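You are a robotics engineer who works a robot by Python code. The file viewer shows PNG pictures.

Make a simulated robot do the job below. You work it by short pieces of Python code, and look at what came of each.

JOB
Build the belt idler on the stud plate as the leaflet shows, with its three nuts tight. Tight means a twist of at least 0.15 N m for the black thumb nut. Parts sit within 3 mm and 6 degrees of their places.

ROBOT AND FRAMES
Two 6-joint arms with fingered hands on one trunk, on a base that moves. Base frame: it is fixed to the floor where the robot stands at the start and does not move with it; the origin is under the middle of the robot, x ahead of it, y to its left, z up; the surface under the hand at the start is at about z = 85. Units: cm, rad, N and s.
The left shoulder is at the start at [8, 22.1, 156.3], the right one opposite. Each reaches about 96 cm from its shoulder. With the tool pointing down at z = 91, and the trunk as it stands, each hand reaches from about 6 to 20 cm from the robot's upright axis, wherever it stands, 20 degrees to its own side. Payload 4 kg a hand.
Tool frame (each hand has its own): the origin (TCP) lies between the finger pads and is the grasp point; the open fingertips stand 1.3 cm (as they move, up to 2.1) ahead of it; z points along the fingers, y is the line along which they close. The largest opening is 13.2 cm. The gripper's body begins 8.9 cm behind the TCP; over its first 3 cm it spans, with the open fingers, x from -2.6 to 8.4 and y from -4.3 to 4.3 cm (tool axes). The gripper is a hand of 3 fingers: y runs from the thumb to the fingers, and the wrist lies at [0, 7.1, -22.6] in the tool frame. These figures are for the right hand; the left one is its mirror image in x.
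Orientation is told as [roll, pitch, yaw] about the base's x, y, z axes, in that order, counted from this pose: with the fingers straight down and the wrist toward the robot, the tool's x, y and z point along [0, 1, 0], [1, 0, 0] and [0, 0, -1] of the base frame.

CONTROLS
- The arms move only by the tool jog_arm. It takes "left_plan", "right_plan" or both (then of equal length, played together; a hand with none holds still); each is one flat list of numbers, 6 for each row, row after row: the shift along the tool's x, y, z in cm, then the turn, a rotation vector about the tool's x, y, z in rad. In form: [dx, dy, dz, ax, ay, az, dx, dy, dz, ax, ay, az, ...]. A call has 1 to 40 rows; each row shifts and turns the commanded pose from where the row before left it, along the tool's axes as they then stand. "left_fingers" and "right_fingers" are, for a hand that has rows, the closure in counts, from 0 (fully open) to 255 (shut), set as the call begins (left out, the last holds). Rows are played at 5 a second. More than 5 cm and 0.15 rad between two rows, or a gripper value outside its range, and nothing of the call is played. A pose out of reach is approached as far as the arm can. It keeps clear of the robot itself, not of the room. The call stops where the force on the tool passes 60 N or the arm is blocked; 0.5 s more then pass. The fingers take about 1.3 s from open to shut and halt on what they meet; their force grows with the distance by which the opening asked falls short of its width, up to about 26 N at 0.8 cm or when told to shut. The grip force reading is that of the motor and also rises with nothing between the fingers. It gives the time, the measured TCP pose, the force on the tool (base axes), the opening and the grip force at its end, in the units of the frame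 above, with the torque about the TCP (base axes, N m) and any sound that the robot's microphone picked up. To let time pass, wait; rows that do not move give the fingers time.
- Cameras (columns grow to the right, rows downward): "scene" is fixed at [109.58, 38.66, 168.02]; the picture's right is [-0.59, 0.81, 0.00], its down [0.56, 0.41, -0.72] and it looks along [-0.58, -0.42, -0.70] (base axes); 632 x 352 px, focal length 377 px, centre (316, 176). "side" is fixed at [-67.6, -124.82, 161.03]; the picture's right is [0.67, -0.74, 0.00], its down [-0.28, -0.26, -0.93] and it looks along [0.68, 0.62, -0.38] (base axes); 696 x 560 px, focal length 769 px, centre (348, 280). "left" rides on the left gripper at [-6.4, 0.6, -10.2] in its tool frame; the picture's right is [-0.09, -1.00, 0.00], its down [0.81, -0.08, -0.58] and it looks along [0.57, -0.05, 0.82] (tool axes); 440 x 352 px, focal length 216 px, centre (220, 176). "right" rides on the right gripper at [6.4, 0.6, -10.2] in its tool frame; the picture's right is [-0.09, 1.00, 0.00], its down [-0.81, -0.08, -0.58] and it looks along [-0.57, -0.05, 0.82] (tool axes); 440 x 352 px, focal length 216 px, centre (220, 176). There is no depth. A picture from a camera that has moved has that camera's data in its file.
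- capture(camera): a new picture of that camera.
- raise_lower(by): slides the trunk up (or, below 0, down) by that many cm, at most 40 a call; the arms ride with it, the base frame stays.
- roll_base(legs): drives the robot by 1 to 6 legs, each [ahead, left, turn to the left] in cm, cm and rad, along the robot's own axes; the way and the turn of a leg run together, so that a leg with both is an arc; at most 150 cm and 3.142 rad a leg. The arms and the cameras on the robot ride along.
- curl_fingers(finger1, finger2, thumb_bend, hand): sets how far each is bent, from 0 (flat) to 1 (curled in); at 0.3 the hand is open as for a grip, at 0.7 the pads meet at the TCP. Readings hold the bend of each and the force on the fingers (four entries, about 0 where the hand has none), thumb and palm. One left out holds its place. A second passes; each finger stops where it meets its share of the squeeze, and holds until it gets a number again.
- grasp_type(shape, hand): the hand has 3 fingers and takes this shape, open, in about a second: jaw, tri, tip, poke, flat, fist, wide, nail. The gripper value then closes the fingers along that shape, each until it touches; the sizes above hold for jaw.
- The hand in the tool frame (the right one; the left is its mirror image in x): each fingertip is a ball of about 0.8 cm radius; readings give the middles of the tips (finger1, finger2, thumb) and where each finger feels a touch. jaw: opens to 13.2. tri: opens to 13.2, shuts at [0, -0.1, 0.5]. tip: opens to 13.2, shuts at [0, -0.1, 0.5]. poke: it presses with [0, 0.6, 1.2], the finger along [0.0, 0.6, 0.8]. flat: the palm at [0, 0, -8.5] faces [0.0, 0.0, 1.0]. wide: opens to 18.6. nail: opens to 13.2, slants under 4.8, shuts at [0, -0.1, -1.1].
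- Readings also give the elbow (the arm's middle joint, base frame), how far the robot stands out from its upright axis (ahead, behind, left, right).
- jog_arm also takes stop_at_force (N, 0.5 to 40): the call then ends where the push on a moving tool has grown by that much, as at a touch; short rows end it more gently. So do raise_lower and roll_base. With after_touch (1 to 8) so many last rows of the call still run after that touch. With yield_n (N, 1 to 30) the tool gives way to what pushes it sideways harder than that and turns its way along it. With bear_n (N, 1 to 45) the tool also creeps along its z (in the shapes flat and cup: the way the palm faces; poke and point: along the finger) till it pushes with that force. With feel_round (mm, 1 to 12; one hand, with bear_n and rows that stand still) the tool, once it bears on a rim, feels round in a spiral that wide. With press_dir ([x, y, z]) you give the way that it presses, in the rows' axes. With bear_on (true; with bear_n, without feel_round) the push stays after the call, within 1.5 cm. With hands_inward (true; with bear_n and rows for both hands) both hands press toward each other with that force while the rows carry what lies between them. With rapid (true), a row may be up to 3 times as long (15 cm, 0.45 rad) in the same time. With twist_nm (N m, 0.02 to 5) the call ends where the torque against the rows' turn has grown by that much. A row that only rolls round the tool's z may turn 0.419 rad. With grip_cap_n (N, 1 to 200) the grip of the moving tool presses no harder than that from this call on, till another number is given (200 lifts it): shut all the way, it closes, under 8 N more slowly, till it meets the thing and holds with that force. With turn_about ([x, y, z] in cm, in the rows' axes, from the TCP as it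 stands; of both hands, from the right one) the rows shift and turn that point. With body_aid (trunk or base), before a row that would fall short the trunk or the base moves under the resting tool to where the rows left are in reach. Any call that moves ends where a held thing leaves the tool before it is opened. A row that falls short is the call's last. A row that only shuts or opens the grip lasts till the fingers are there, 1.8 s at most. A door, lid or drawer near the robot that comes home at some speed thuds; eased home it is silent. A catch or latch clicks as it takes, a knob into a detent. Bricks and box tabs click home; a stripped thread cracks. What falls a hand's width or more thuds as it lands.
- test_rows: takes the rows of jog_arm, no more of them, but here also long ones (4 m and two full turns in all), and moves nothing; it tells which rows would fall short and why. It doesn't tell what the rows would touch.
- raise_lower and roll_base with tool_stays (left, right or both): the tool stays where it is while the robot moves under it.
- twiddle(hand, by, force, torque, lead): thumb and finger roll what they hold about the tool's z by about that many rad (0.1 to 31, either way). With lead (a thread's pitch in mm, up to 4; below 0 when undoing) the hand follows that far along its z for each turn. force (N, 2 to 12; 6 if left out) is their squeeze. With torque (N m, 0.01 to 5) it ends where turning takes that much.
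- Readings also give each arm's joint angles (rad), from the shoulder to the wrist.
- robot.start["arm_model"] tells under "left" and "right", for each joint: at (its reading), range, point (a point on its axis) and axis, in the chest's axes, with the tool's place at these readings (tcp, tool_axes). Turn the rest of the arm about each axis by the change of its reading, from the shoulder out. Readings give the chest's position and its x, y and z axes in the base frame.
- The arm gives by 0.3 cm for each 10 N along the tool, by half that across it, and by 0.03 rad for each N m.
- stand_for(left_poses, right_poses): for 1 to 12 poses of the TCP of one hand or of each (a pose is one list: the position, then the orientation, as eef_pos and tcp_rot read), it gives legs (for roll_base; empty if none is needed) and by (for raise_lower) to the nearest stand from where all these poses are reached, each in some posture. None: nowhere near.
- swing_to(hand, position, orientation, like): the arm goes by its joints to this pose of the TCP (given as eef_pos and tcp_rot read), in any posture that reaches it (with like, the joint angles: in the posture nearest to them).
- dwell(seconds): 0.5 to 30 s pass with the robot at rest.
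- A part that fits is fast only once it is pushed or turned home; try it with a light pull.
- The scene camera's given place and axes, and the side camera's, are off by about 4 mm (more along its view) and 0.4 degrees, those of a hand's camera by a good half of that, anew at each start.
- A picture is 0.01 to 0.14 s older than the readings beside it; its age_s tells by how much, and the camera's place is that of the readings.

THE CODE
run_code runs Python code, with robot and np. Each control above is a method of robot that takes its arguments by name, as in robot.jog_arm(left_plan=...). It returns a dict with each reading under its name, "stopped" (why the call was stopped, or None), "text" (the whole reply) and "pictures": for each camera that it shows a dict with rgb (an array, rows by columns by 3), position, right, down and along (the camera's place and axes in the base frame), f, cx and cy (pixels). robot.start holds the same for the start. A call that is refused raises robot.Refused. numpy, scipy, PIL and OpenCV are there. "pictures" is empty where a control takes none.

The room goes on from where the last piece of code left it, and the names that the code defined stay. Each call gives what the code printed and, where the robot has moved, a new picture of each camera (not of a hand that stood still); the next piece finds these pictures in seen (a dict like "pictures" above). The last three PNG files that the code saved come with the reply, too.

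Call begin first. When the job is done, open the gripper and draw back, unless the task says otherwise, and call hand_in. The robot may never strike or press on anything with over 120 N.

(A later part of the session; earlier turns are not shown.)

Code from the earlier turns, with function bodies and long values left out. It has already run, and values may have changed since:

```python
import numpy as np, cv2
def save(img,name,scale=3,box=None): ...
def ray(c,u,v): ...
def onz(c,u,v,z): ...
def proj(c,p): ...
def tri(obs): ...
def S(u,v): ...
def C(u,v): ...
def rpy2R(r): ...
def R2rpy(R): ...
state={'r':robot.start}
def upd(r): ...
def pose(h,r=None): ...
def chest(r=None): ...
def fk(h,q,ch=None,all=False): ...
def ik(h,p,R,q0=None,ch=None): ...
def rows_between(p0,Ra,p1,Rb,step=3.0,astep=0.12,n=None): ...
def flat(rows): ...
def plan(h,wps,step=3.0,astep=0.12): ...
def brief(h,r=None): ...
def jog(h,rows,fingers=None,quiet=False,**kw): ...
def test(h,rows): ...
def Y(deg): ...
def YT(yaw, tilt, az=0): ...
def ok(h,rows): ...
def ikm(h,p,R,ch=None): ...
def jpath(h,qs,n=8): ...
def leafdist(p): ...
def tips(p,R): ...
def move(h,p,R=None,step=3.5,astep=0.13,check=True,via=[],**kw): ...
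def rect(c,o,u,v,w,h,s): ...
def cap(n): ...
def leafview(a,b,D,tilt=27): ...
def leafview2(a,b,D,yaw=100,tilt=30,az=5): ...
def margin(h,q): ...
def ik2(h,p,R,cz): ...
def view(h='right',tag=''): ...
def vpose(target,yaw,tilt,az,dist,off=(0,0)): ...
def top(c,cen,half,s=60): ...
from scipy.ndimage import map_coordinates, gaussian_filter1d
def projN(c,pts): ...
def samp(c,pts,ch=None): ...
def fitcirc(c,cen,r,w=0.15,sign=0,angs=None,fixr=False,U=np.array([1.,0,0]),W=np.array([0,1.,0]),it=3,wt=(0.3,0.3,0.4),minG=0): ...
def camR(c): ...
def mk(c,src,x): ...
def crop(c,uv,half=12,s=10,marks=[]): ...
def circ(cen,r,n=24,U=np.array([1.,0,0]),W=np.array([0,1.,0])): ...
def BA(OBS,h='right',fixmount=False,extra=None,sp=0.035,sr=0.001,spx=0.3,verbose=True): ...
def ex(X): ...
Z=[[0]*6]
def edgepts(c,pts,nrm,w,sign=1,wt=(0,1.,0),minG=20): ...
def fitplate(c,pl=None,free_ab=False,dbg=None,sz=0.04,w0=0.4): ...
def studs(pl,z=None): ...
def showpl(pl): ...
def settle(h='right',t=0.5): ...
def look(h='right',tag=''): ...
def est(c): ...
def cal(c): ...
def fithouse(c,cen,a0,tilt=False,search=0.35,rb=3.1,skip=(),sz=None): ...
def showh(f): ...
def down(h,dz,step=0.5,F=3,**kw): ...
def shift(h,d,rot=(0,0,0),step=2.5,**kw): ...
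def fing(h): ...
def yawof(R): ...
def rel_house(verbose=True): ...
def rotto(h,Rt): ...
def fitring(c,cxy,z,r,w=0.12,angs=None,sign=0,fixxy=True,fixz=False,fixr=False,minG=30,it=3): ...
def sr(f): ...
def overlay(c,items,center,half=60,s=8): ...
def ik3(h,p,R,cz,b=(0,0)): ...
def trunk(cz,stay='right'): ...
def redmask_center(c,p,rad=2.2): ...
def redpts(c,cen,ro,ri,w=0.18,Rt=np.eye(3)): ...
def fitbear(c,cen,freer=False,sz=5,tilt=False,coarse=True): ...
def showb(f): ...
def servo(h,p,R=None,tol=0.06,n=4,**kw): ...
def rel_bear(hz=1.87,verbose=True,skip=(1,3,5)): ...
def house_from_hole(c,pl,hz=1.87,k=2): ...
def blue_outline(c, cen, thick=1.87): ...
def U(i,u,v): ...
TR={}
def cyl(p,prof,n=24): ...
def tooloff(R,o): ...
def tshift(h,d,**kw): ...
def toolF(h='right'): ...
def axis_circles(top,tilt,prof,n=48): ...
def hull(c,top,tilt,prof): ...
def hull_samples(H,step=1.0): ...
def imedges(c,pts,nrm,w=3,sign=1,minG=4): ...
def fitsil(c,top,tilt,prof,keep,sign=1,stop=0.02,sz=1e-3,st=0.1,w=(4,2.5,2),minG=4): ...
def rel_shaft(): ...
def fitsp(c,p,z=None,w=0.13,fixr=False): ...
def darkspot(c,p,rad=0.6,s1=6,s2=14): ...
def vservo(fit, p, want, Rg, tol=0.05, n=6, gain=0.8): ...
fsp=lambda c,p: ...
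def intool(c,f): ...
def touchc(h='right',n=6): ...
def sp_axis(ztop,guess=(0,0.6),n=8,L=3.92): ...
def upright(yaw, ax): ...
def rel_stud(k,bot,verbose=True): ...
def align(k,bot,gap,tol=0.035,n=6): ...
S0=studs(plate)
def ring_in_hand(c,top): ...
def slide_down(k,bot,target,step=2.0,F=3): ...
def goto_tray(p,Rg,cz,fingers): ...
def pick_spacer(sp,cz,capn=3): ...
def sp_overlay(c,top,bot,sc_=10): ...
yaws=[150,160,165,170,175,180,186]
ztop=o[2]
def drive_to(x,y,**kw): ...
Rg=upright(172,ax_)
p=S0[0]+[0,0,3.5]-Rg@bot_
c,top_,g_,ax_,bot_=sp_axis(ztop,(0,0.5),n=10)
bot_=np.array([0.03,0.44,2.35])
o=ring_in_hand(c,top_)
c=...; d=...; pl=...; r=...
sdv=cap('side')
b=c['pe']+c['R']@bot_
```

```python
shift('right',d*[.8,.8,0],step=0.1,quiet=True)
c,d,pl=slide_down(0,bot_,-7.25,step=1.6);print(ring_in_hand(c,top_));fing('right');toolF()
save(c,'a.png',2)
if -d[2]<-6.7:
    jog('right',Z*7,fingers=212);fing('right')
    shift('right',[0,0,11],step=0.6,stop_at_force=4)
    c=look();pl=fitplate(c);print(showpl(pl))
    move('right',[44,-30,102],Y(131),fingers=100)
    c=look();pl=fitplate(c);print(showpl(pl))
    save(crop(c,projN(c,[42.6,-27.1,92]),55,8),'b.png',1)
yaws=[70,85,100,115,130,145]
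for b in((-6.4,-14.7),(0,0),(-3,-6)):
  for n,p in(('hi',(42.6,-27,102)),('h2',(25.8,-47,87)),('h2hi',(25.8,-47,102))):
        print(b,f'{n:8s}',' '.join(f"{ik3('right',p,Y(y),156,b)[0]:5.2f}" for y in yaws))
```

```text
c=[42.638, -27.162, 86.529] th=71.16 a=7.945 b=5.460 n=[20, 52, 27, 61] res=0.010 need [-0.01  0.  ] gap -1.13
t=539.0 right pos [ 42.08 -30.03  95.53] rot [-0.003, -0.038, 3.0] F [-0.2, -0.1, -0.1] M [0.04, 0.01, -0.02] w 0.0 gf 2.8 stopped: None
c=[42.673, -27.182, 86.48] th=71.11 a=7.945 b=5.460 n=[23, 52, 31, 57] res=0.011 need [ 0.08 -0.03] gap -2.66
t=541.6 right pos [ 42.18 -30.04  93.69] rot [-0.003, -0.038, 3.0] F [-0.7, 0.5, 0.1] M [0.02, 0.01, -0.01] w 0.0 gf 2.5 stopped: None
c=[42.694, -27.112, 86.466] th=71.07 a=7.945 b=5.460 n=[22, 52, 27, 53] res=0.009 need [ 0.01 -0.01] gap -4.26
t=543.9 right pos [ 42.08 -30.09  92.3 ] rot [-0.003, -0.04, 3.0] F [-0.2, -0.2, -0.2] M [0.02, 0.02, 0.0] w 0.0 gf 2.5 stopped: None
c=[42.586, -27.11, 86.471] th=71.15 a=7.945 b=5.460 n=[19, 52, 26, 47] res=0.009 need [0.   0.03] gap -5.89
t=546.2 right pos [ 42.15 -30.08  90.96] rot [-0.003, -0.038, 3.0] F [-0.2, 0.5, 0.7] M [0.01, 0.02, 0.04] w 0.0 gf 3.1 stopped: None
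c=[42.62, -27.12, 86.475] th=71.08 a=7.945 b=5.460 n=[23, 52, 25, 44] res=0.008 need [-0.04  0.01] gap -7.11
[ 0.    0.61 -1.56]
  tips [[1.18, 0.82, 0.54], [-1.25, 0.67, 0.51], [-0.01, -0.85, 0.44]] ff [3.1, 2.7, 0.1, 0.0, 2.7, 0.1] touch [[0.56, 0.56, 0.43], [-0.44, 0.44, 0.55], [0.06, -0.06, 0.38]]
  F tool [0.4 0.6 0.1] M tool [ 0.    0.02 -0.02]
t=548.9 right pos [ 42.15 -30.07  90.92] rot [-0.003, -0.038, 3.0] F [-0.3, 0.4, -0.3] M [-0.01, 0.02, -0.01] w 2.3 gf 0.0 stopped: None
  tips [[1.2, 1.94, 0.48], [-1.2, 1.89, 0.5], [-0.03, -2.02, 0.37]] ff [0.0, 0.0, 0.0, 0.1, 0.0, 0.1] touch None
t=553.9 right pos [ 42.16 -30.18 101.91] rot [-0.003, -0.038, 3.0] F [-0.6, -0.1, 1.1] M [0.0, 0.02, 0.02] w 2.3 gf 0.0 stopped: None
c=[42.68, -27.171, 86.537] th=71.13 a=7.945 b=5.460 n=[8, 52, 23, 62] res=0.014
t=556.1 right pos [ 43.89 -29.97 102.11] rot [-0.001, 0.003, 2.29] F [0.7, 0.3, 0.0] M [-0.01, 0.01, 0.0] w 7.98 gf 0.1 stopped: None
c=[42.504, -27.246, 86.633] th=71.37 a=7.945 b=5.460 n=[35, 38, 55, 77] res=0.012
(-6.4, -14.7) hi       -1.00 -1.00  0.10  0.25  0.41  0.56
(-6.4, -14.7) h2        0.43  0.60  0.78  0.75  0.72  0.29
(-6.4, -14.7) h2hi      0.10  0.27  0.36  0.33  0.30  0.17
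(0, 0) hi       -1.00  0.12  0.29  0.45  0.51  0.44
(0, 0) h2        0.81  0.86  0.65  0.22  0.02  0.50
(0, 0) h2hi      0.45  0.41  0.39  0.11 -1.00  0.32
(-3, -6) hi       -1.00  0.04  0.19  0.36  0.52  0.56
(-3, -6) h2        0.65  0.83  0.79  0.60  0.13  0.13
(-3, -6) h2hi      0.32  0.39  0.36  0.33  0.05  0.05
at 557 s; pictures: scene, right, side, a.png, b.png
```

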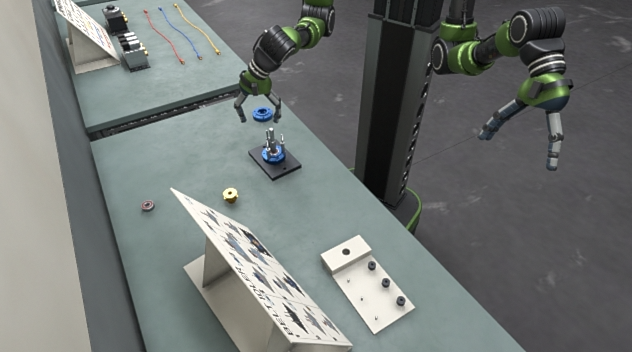

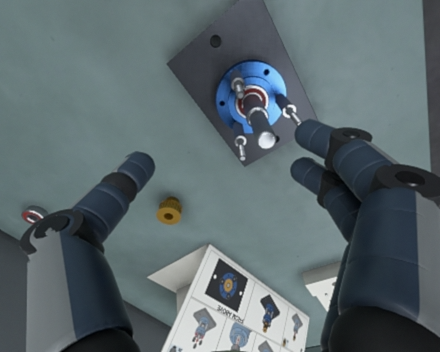

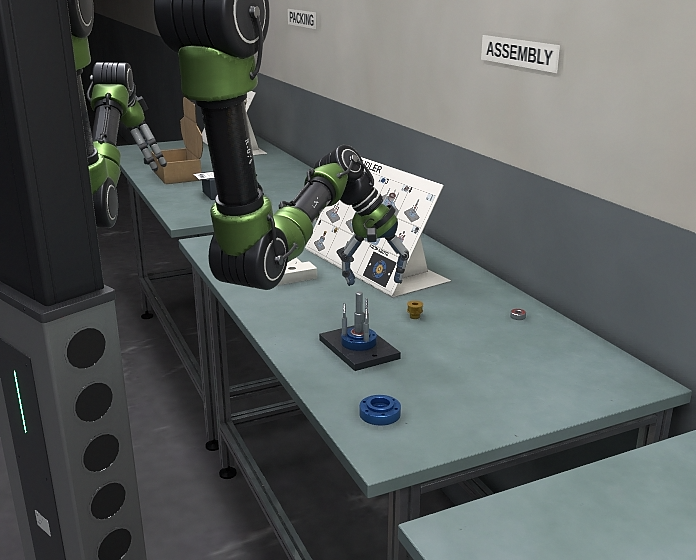

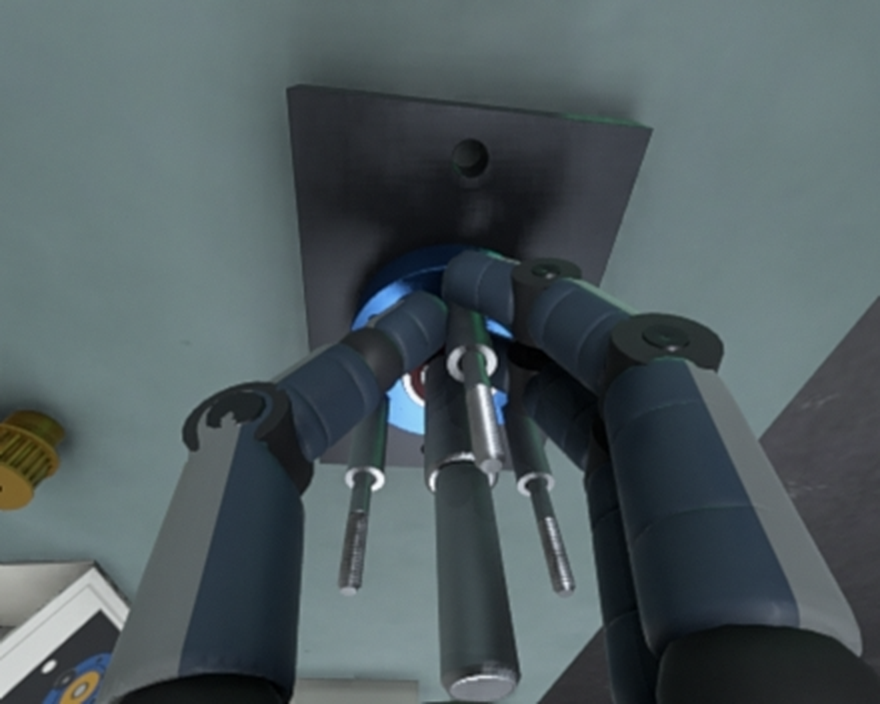

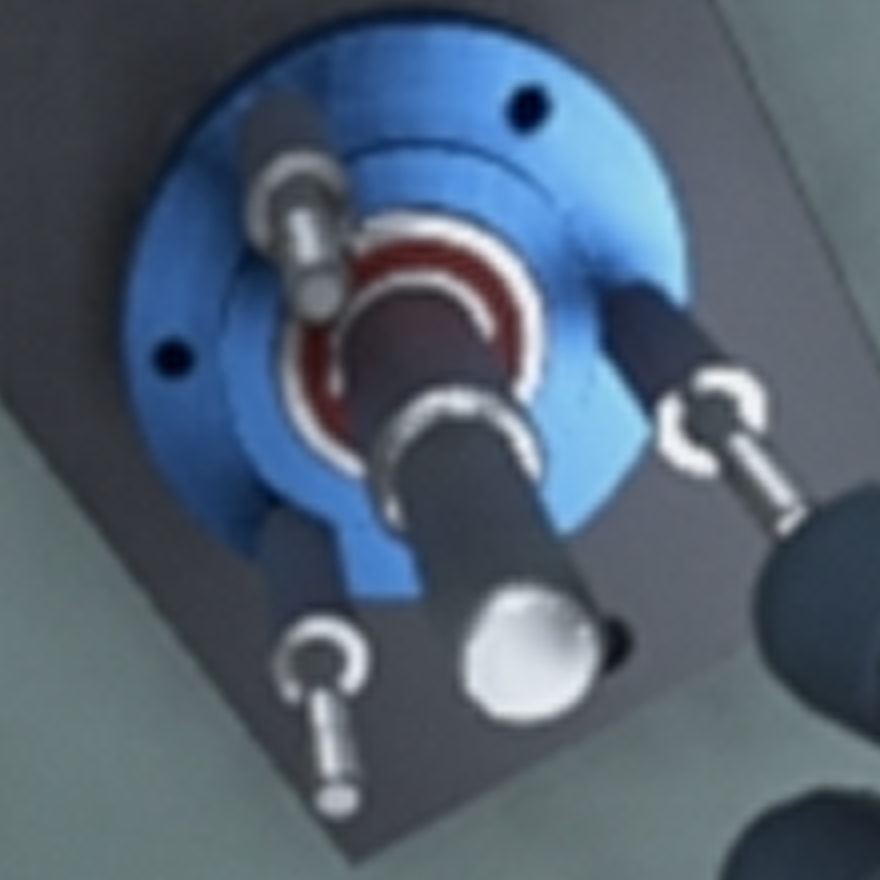

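```python
move('right',[26,-47,93],Y(105),via=[([32,-42,101],Y(110))],fingers=50)
c=look(tag='h2')
o=blue_outline(c,onz(c,*np.argwhere((c['rgb'][...,2].astype(int)-c['rgb'][...,0]>45)&(np.arange(440)[None,:]>130)&(np.arange(440)[None,:]<300)&(np.arange(352)[:,None]<200)).mean(0)[::-1],86.87));print(o)
H2=o[0]
aa=np.radians(np.arange(0,360,1.));I=samp(c,H2+3.1*np.stack([np.cos(aa),np.sin(aa),0*aa],1))[:,2];I=I/gaussian_filter1d(I,12,mode='wrap')
a2=np.radians(I.reshape(6,60).mean(0).argmin());print(np.degrees(a2))
f=fithouse(c,H2,a2);print(showh(f));save(c,'a.png',3)
```

```text
t=559.0 right pos [ 26.14 -46.77  92.96] rot [-0.003, -0.003, 1.832] F [0.8, -0.1, 1.4] M [0.01, 0.01, 0.01] w 10.68 gf 0.0 stopped: None
(array([ 25.57, -46.33,  86.87]), np.float64(3.6431424567186457), 1)
34.0
few holes [(0, array([242.35, 147.71]), np.float64(0.29491393433500124))]
Traceback (most recent call last):
  File "code82", line 8, in <module>
    f=fithouse(c,H2,a2);print(showh(f));save(c,'a.png',3)
                              ~~~~~^^^
  File "code29", line 35, in showh
    def showh(f): return f"c={f['c'].round(3).tolist()} a={np.degrees(f['a']):.2f} tilt={np.degrees(f['tilt']).round(2).tolist()} K={f['K']} res={f['res']:.2f} r={f['r']}"
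                              ~^^^^^
TypeError: 'NoneType' object is not subscriptable
at 560 s; pictures: scene, right, side
```

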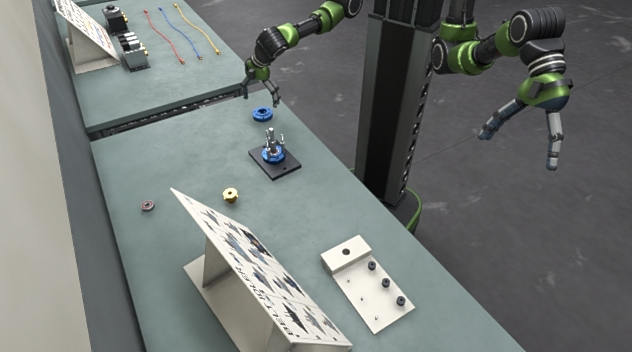

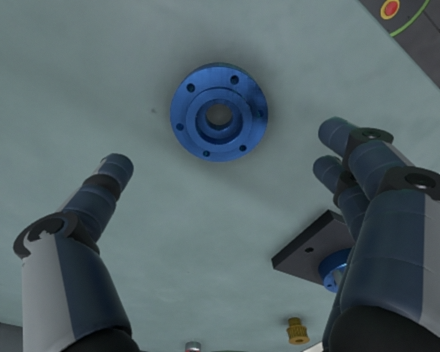

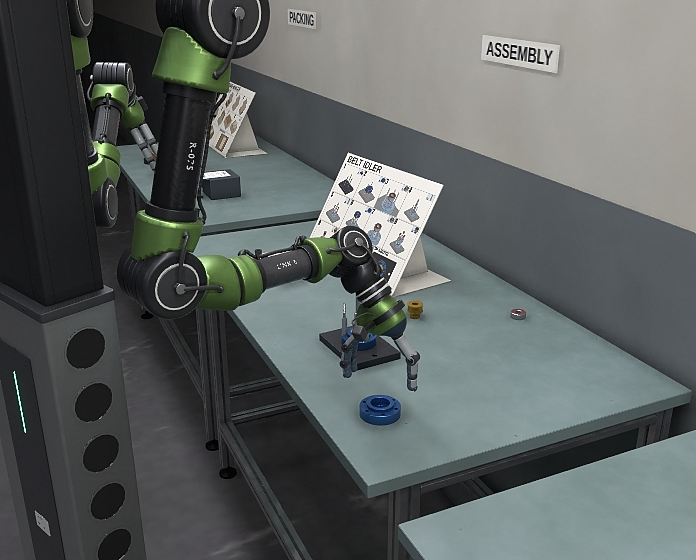

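```python
hs=np.array([onz(c,*uv,86.87) for uv in((191,88),(234,80),(179,127),(206,153),(243,148))]);print(hs)
H2=(hs[0]+hs[4])/2;a2=np.arctan2(*(hs[4]-H2)[1::-1])
f=fithouse(c,H2,a2);print(showh(f))
H2=f['c'].copy();a2=f['a'];yw=(np.degrees(a2)-75)%60+75;print('grasp yaw',yw)
```

```text
[[ 24.   -49.42  86.87]
 [ 22.96 -46.54  86.87]
 [ 27.07 -50.06  86.87]
 [ 29.01 -47.66  86.87]
 [ 28.   -44.69  86.87]]
c=[25.984, -47.106, 86.869] a=49.54 tilt=[-0.0, 0.0] K=[0, 2, 3, 4, 5] res=0.06 r=[0.295, 0.299, 0.298, 0.297, 0.299]
grasp yaw 109.54240836221074
at 560 s; pictures: none, as the robot has not moved
```

```python
Rg=Y(yw)
move('right',[H2[0],H2[1],88.5],Rg,step=1.5)
c=servo('right',[H2[0],H2[1],86.65],Rg,tol=0.1)
jog('right',Z*2,fingers=90,quiet=True)
jog('right',Z*6,fingers=255,grip_cap_n=16);fing('right');Rgrasp=pose('right')[1];print(state['r']['right_tcp_rot'])
shift('right',[0,0,3],step=0.75);fing('right')
c=look();f=fithouse(c,[H2[0],H2[1],c['pe'][2]+0.2],a2,tilt=True);print(showh(f),c['pe'],c['R'].T@(f['c']-c['pe']))
inh=dict(c=c['R'].T@(f['c']-c['pe']),da=f['a']-yawof(c['R']));print(np.degrees(inh['da']))
```

```text
t=560.7 right pos [ 25.79 -47.3   88.38] rot [0.002, -0.002, 1.91] F [-0.1, -0.3, 1.1] M [-0.01, 0.0, 0.02] w 10.68 gf 0.1 stopped: None
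servo [ 26.   -47.15  86.7 ] err [-0.01  0.04 -0.05]
t=568.5 right pos [ 25.97 -47.19  86.75] rot [0.002, -0.002, 1.91] F [-0.1, -0.7, 0.0] M [0.01, 0.07, -0.01] w 6.79 gf 15.9 stopped: None
  tips [[1.22, 4.32, 0.59], [-1.21, 4.34, 0.61], [-0.01, -4.2, 0.38]] ff [8.3, 8.3, 0.1, 0.1, 16.6, 0.0] touch [[0.98, 3.83, 0.49], [-0.94, 3.8, 0.56], [-0.05, -3.55, 0.4]]
[0.002, -0.002, 1.91]
t=569.9 right pos [ 25.94 -47.19  89.74] rot [0.002, -0.002, 1.91] F [-0.1, -0.4, -1.7] M [0.01, -0.03, 0.01] w 6.79 gf 15.8 stopped: None
  tips [[1.22, 4.32, 0.59], [-1.21, 4.34, 0.61], [-0.01, -4.2, 0.38]] ff [8.3, 8.4, 0.0, 0.0, 16.5, 0.0] touch [[1.05, 3.81, 0.48], [-1.01, 3.81, 0.52], [0.01, -3.61, 0.41]]
c=[25.891, -47.121, 89.945] a=49.53 tilt=[-0.57, 0.22] K=[0, 1, 3, 4] res=0.01 r=[0.287, 0.3, 0.309, 0.301] [ 25.98 -47.22  89.75] [ 0.05  0.12 -0.19]
-59.90909518710628
at 570 s; pictures: scene, right, side
```

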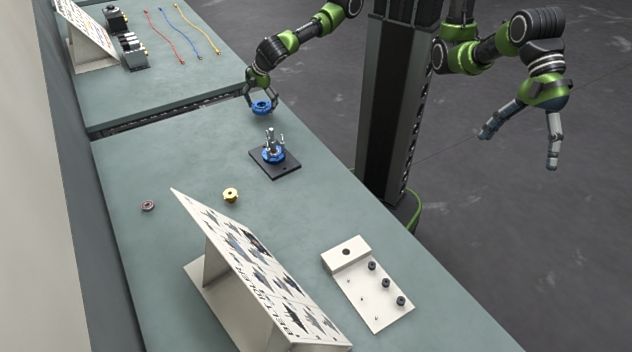

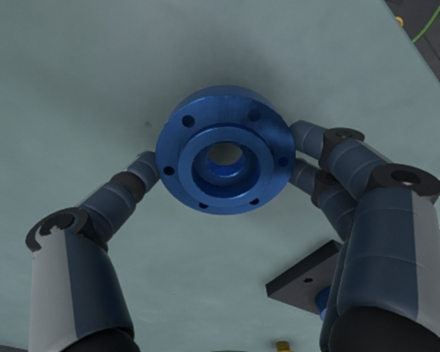

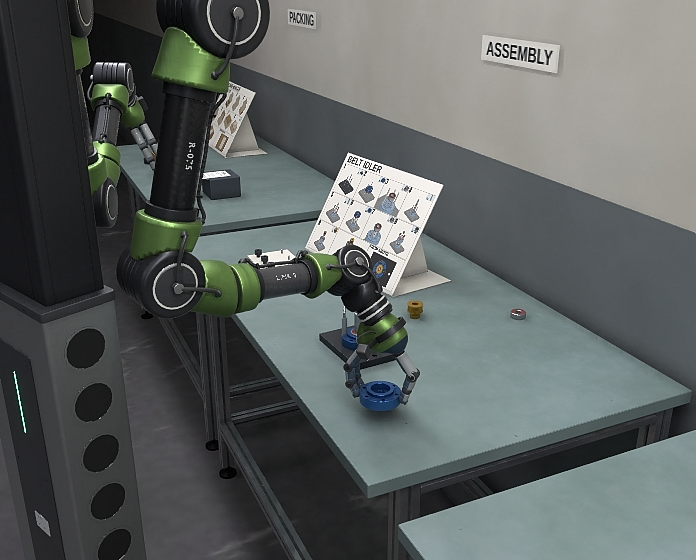

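```python
Rg=Y(131.1)
pt=np.array([42.6,-27.12,0])-(Rg@inh['c'])*[1,1,0]
move('right',pt+[0,0,100.6],Rg,via=[([28,-44,101.8],Y(112)),(pt+[0,0,101.8],Rg)],step=2.5)
c,d,da,f,pl=rel_house()
r=shift('right',[d[0],d[1],0],(0,0,da),quiet=True)
r=down('right',-d[2]-11.4,0.25,3)
for i in range(6):
    c,d,da,f,pl=rel_house()
    if np.linalg.norm(d[:2])<0.04 and abs(da)<0.006: break
    shift('right',[d[0]*.75,d[1]*.75,0],(0,0,da if abs(da)>0.005 else 0),quiet=True)
save(c,'a.png',3)
```

```text
t=574.1 right pos [ 42.56 -27.07 100.61] rot [-0.003, 0.002, 2.296] F [0.0, -0.6, -2.1] M [-0.01, 0.02, 0.04] w 6.78 gf 16.4 stopped: None
plate c=[42.584, -27.121, 86.544] th=71.45 a=7.945 b=5.460 n=[0, 37, 60, 32] res=0.008
house c=[42.512, -27.018, 100.775] a=71.65 tilt=[-0.51, -0.5] K=[1, 2, 3, 4] res=0.03 r=[0.283, 0.306, 0.309, 0.303] pred [ 42.5  -27.02 100.8 ]
need dxy [ 0.07 -0.1 ] dyaw -0.21 flange top above plate 14.23 rpy [-0.003, 0.002, 2.296]
t=578.0 right pos [ 42.76 -27.09  97.68] rot [-0.003, 0.001, 2.286] F [-0.4, 0.2, -2.1] M [-0.02, -0.01, 0.0] w 6.78 gf 15.7 stopped: None
plate c=[42.494, -27.101, 86.501] th=71.39 a=7.945 b=5.460 n=[0, 34, 51, 28] res=0.005
house c=[42.611, -27.038, 97.905] a=71.13 tilt=[-0.4, -0.45] K=[1, 2, 3, 4] res=0.04 r=[0.287, 0.305, 0.307, 0.301] pred [ 42.6  -27.04  97.93]
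need dxy [-0.12 -0.06] dyaw 0.26 flange top above plate 11.4 rpy [-0.003, 0.001, 2.286]
plate c=[42.605, -27.103, 86.451] th=71.40 a=7.945 b=5.460 n=[0, 35, 42, 28] res=0.007
house c=[42.666, -27.088, 97.849] a=71.11 tilt=[-0.46, -0.45] K=[1, 2, 3, 4] res=0.06 r=[0.287, 0.306, 0.308, 0.302] pred [ 42.65 -27.09  97.88]
need dxy [-0.06 -0.01] dyaw 0.29 flange top above plate 11.4 rpy [-0.003, 0.001, 2.286]
plate c=[42.64, -27.115, 86.49] th=71.41 a=7.945 b=5.460 n=[0, 35, 55, 28] res=0.006
house c=[42.652, -27.143, 97.874] a=71.12 tilt=[-0.39, -0.46] K=[1, 2, 3, 4] res=0.04 r=[0.286, 0.305, 0.308, 0.302] pred [ 42.64 -27.15  97.9 ]
need dxy [-0.01  0.03] dyaw 0.29 flange top above plate 11.38 rpy [-0.003, 0.001, 2.286]
at 580 s; pictures: scene, right, side, a.png
```

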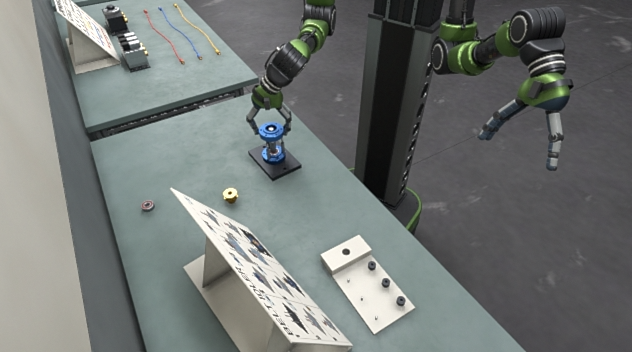

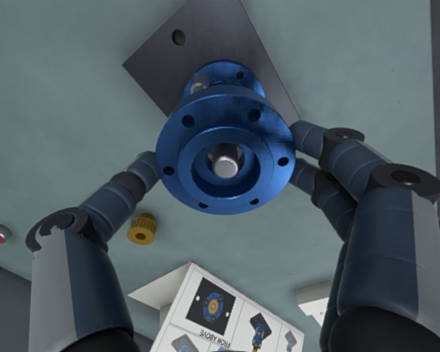

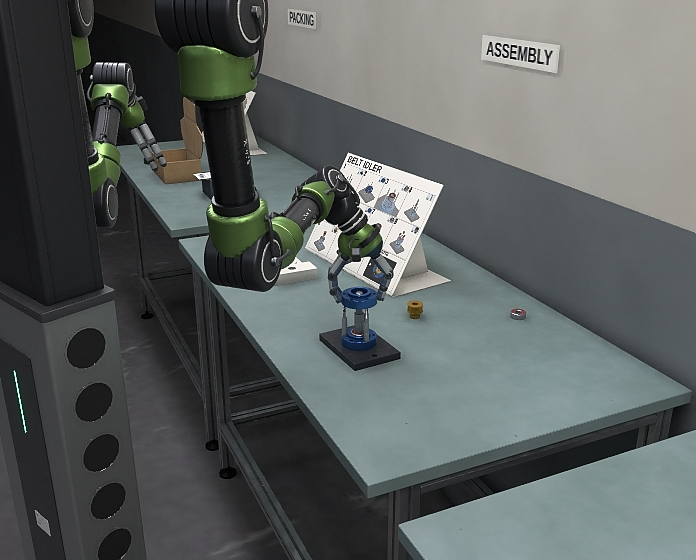

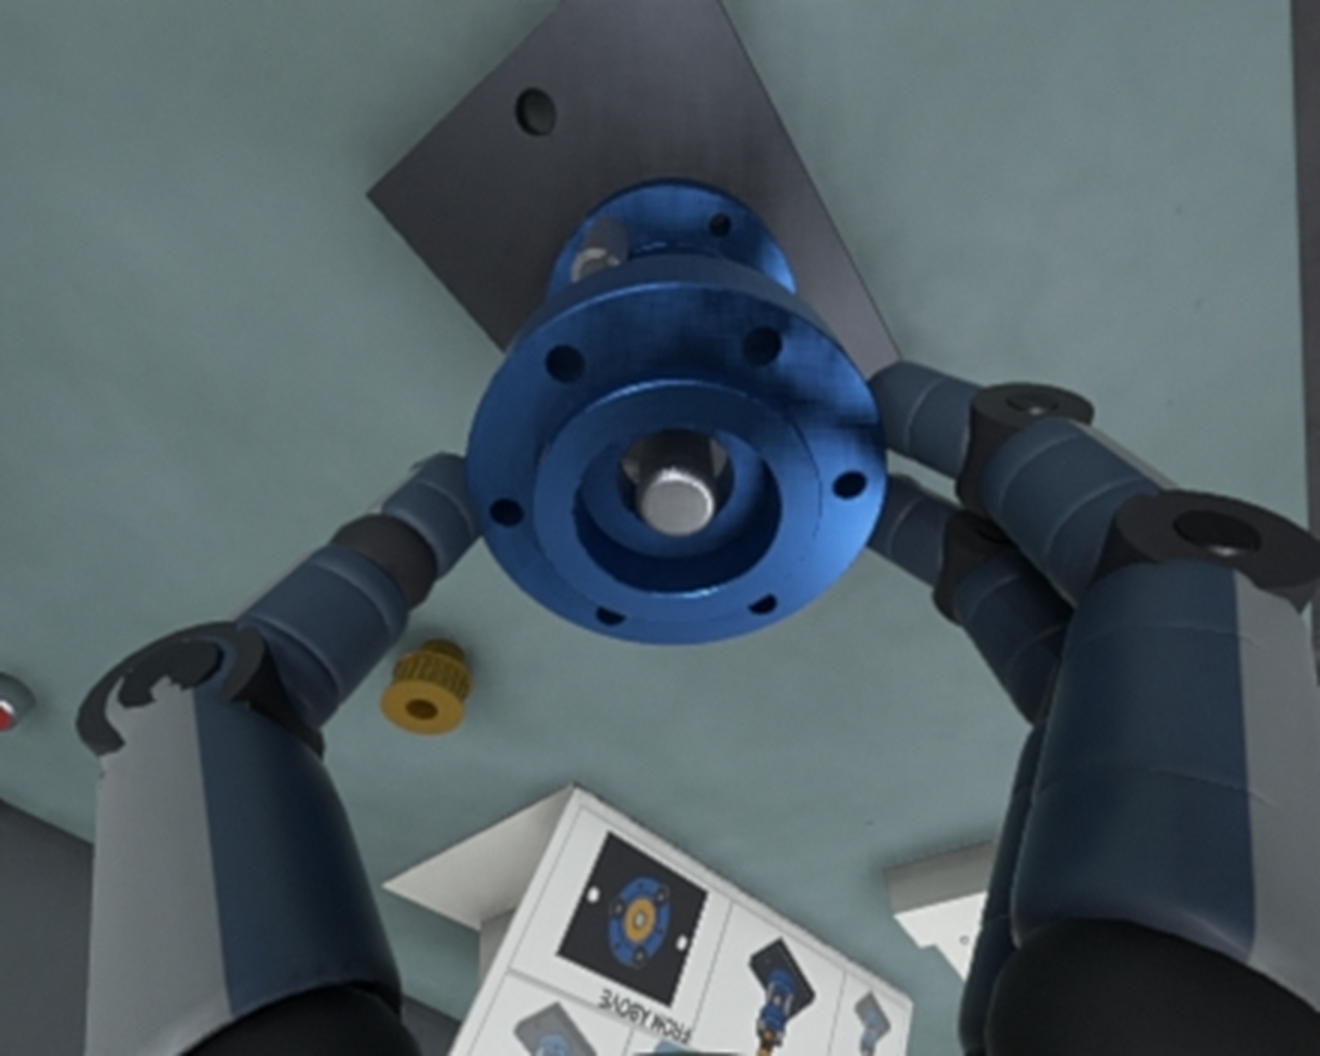

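```python
r=down('right',1.2,0.1,4)
c,d,da,f,pl=rel_house()
if not r['stopped']:
    r=down('right',2.0,0.2,5);c,d,da,f,pl=rel_house()
if not r['stopped']:
    r=down('right',1.0,0.1,5);c,d,da,f,pl=rel_house()
fing('right');save(c,'a.png',3)
```

```text
t=582.4 right pos [ 42.6  -27.3   97.49] rot [-0.003, 0.0, 2.286] F [-0.3, 0.6, 0.1] M [0.03, 0.01, 0.03] w 6.75 gf 15.7 stopped: stopped in row 8 (right hand): the force on the tool changed by as much as was asked; the commanded pose now lies on the row's line, as far along as the tool got
plate c=[42.604, -27.104, 86.566] th=71.37 a=7.945 b=5.460 n=[0, 36, 52, 28] res=0.006
house c=[42.515, -27.21, 97.672] a=71.15 tilt=[-0.25, -0.18] K=[1, 2, 3, 4] res=0.02 r=[0.289, 0.305, 0.306, 0.3] pred [ 42.49 -27.2   97.68]
need dxy [0.09 0.11] dyaw 0.21 flange top above plate 11.11 rpy [-0.003, 0.0, 2.286]
  tips [[1.22, 4.32, 0.59], [-1.21, 4.34, 0.61], [-0.01, -4.2, 0.38]] ff [8.6, 8.7, 0.0, 0.1, 17.0, 0.0] touch [[1.07, 3.82, 0.5], [-1.0, 3.69, 0.45], [0.0, -3.75, 0.31]]
at 583 s; pictures: scene, side, a.png
```

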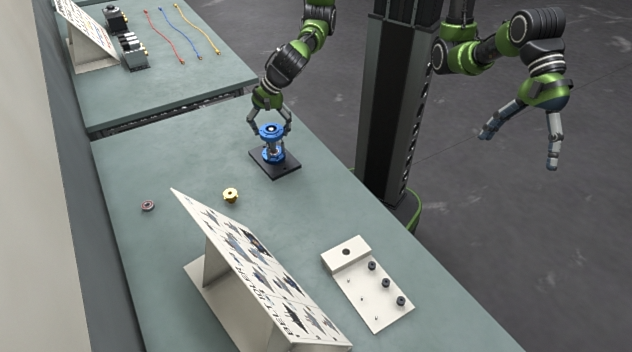

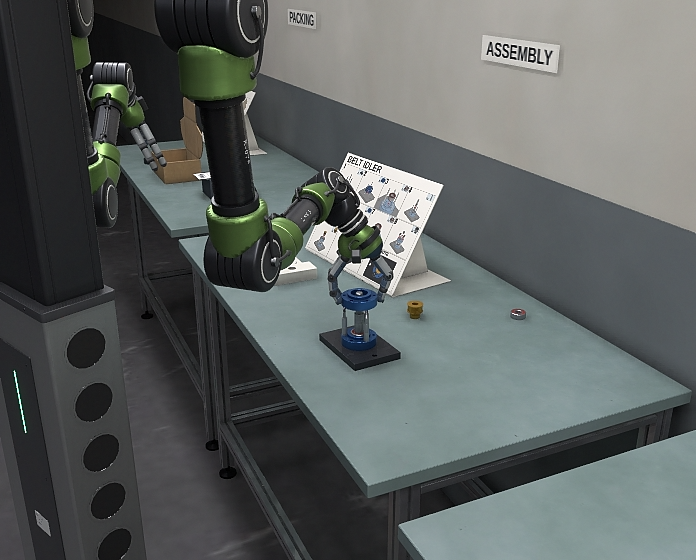

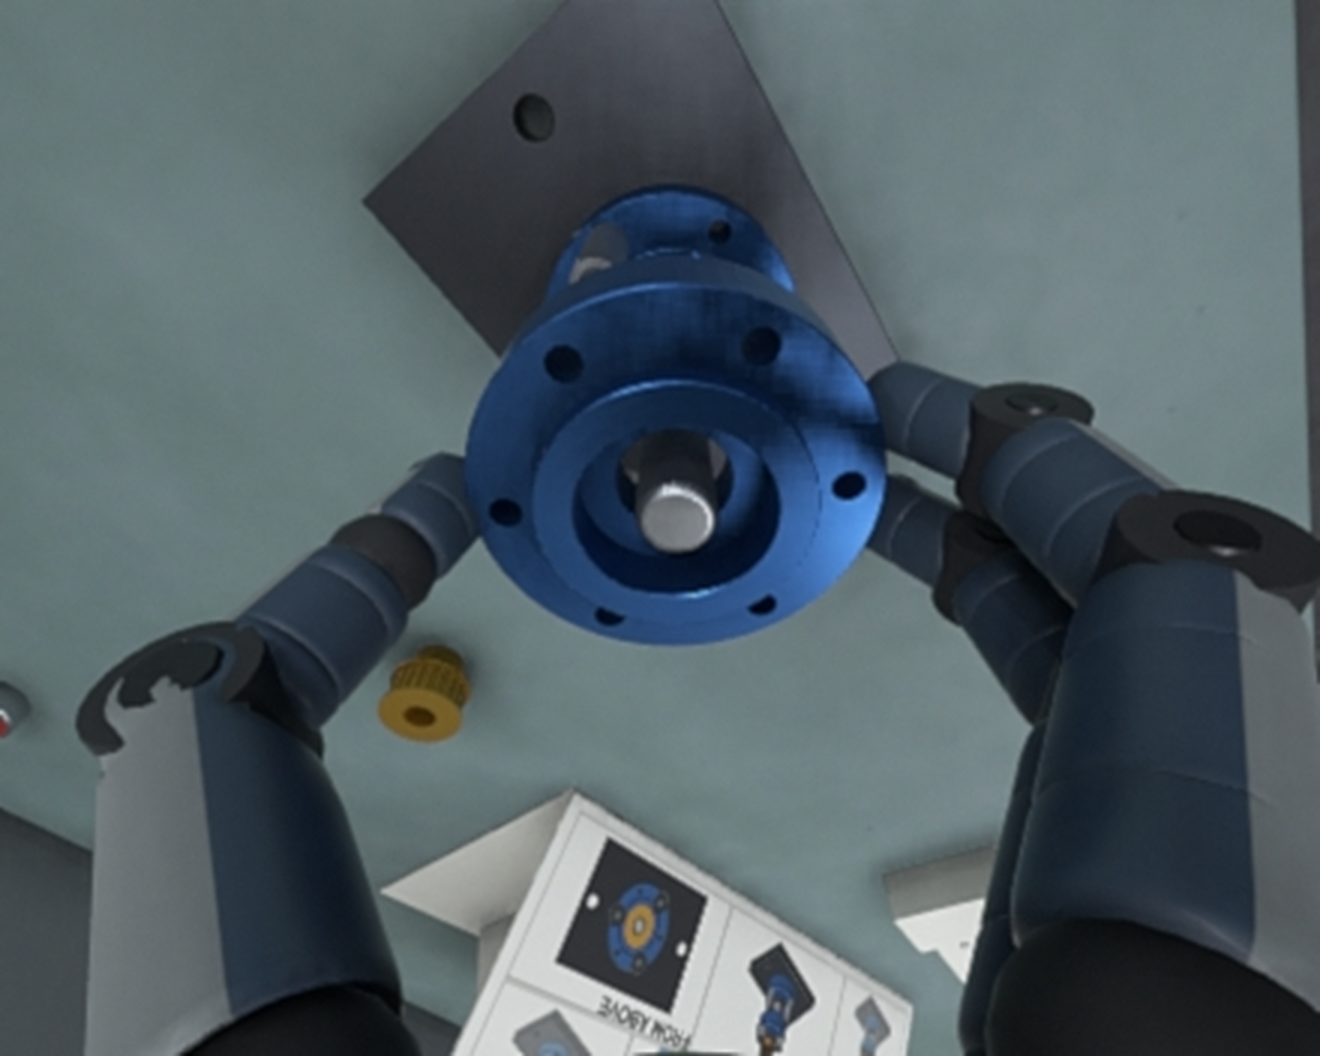

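```python
for i in range(5):
    shift('right',[d[0]*.8,d[1]*.8,0],quiet=True)
    c,d,da,f,pl=rel_house()
    if np.linalg.norm(d[:2])<0.045: break
r=down('right',0.8,0.08,5)
c,d,da,f,pl=rel_house();toolF()
```

```text
plate c=[42.549, -27.13, 86.469] th=71.38 a=7.945 b=5.460 n=[0, 36, 46, 28] res=0.007
house c=[42.479, -27.135, 97.524] a=71.15 tilt=[-0.25, -0.38] K=[1, 2, 3, 4] res=0.04 r=[0.289, 0.308, 0.307, 0.3] pred [ 42.45 -27.13  97.55]
need dxy [0.07 0.01] dyaw 0.23 flange top above plate 11.05 rpy [-0.003, 0.001, 2.286]
plate c=[42.624, -27.136, 86.491] th=71.44 a=7.945 b=5.460 n=[0, 35, 47, 28] res=0.007
house c=[42.586, -27.122, 97.551] a=71.09 tilt=[-0.45, -0.24] K=[1, 2, 3, 4] res=0.06 r=[0.291, 0.302, 0.31, 0.307] pred [ 42.57 -27.11  97.56]
need dxy [ 0.04 -0.01] dyaw 0.35 flange top above plate 11.06 rpy [-0.003, 0.001, 2.286]
t=587.3 right pos [ 42.86 -27.05  96.58] rot [-0.003, 0.001, 2.286] F [-0.8, -0.4, -1.6] M [0.01, -0.03, 0.01] w 6.75 gf 16.3 stopped: None
plate c=[42.61, -27.017, 86.497] th=71.35 a=7.945 b=5.460 n=[0, 34, 47, 28] res=0.006
house c=[42.7, -27.002, 96.713] a=71.11 tilt=[-0.74, 0.15] K=[1, 2, 3, 4] res=0.04 r=[0.29, 0.308, 0.306, 0.301] pred [ 42.68 -26.99  96.73]
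need dxy [-0.09 -0.01] dyaw 0.25 flange top above plate 10.22 rpy [-0.003, 0.001, 2.286]
  F tool [ 0.3 -0.4  1.4] M tool [-0.01  0.02 -0.02]
at 588 s; pictures: scene, right, side
```

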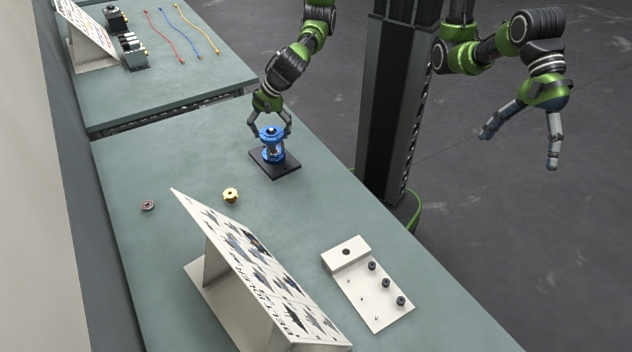

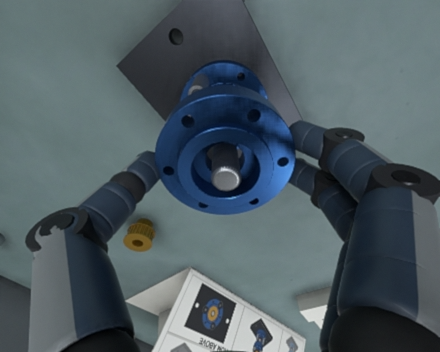

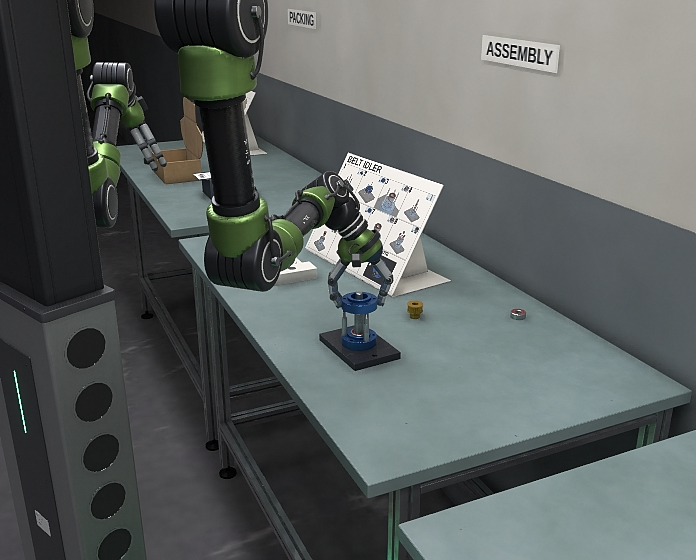

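```python
r=shift('right',[-0.06,-0.02,-2.0],step=0.2,stop_at_force=5);c,d,da,f,pl=rel_house()
if not r['stopped']:
    r=down('right',1.0,0.1,5);c,d,da,f,pl=rel_house()
fing('right');toolF()
if -d[2]<7.85:
    jog('right',Z*4,fingers=70)
    c=look();pl=fitplate(c);f=fithouse(c,pl['c']+[0,0,7.66],pl['th'],tilt=True,skip=(1,3,5));print(showh(f) if f else None,showpl(pl))
    save(c,'a.png',3)
    shift('right',[0,0,7],step=1,stop_at_force=6)
    c=look();pl=fitplate(c);f=fithouse(c,pl['c']+[0,0,7.66],pl['th'],tilt=True,skip=(1,3,5));print(showh(f) if f else None,showpl(pl))
sdv=cap('side');save(crop(sdv,projN(sdv,[42.6,-27.1,92]),40,10),'b.png',1)
```

```text
t=590.3 right pos [ 42.86 -27.09  95.33] rot [-0.003, 0.001, 2.286] F [0.7, -0.6, -1.8] M [-0.03, -0.02, -0.01] w 6.74 gf 16.2 stopped: stopped in row 10 (right hand): the force on the tool changed by as much as was asked; the commanded pose now lies on the row's line, as far along as the tool got
plate c=[42.648, -27.072, 86.518] th=71.41 a=7.945 b=5.460 n=[1, 34, 44, 28] res=0.006
house c=[42.672, -27.104, 95.547] a=71.23 tilt=[1.3, -1.16] K=[0, 2, 4] res=0.02 r=[0.286, 0.309, 0.304] pred [ 42.66 -27.05  95.55]
need dxy [-0.01 -0.02] dyaw 0.34 flange top above plate 9.03 rpy [-0.003, 0.001, 2.286]
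  tips [[1.22, 4.32, 0.59], [-1.18, 4.19, 0.39], [-0.08, -4.26, 0.46]] ff [7.7, 9.0, 0.0, 0.0, 16.2, 0.0] touch [[1.02, 3.73, 0.57], [-1.02, 3.7, 0.33], [-0.1, -3.7, 0.35]]
  F tool [0.8 0.6 2.5] M tool [ 0.01 -0.   -0.  ]
at 591 s; pictures: scene, right, side, b.png
```

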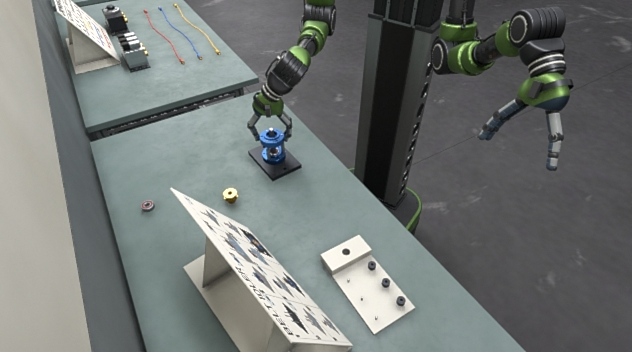

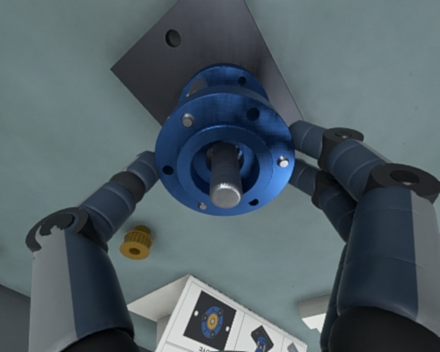

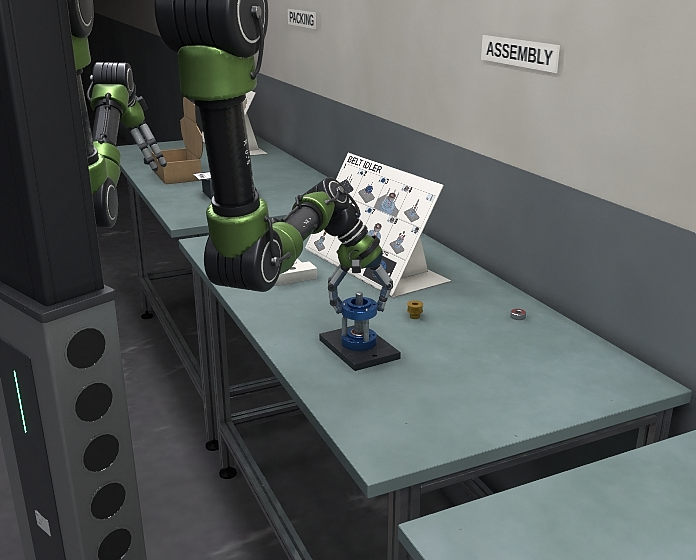

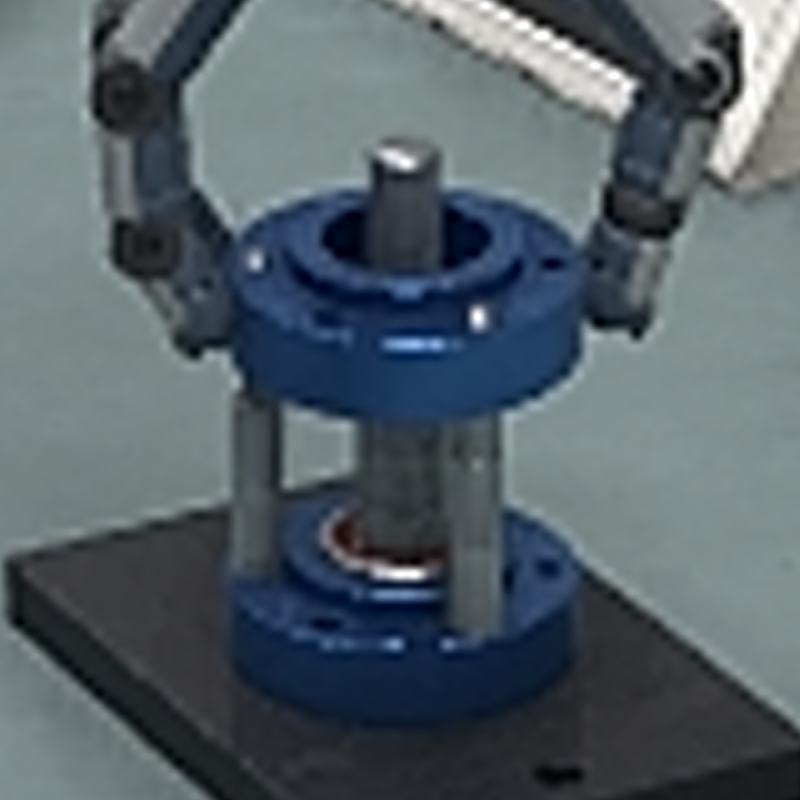

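```python
def house_full(c,cen,a):
    # holes plus boss and bore rims for a better tilt
    f=fithouse(c,cen,a,tilt=True,skip=(1,3,5),search=0.2);return f
shift('right',[0,0,0.2],np.radians([-1.2,1.0,0.2]),step=0.1)
c,d,da,f,pl=rel_house();toolF();fing('right')
r=down('right',1.9,0.1,4);c,d,da,f,pl=rel_house();toolF();fing('right')
save(c,'a.png',3)
```

```text
t=591.7 right pos [ 42.77 -26.97  95.65] rot [0.022, 0.003, 2.286] F [0.4, -0.4, -2.1] M [0.01, -0.02, 0.02] w 6.74 gf 16.3 stopped: None
plate c=[42.6, -26.98, 86.613] th=71.35 a=7.945 b=5.460 n=[2, 36, 46, 27] res=0.007
house c=[42.659, -27.011, 95.851] a=71.21 tilt=[0.5, -0.32] K=[0, 2, 3, 4, 5] res=0.08 r=[0.279, 0.313, 0.306, 0.302, 0.326] pred [ 42.64 -26.96  95.87]
need dxy [-0.06  0.03] dyaw 0.14 flange top above plate 9.24 rpy [0.024, 0.002, 2.286]
  F tool [-0.1 -0.8  1.6] M tool [-0.02  0.04  0.02]
  tips [[1.22, 4.32, 0.59], [-1.18, 4.19, 0.39], [-0.08, -4.26, 0.46]] ff [7.6, 8.9, 0.0, 0.0, 16.2, 0.0] touch [[1.01, 3.74, 0.51], [-1.02, 3.66, 0.39], [0.0, -3.67, 0.42]]
t=596.5 right pos [ 42.81 -27.16  94.15] rot [0.024, 0.002, 2.286] F [-1.1, 0.4, -0.1] M [-0.01, 0.05, 0.0] w 6.74 gf 16.1 stopped: stopped in row 19 (right hand): the force on the tool changed by as much as was asked; the commanded pose now lies on the row's line, as far along as the tool got
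plate c=[42.635, -27.044, 86.52] th=71.30 a=7.945 b=5.460 n=[2, 35, 42, 27] res=0.007
house c=[42.634, -27.107, 94.353] a=71.11 tilt=[0.11, 0.07] K=[0, 2, 4] res=0.00 r=[0.278, 0.31, 0.3] pred [ 42.62 -27.06  94.35]
need dxy [0.02 0.02] dyaw 0.23 flange top above plate 7.83 rpy [0.024, 0.002, 2.286]
  F tool [ 0.4 -0.   0.7] M tool [-0.02  0.04 -0.01]
  tips [[1.22, 4.32, 0.59], [-1.18, 4.19, 0.39], [-0.08, -4.26, 0.46]] ff [7.6, 8.8, 0.0, 0.0, 16.1, 0.0] touch [[1.02, 3.7, 0.48], [-0.94, 3.68, 0.39], [0.01, -3.67, 0.4]]
at 597 s; pictures: scene, right, side, a.png
```

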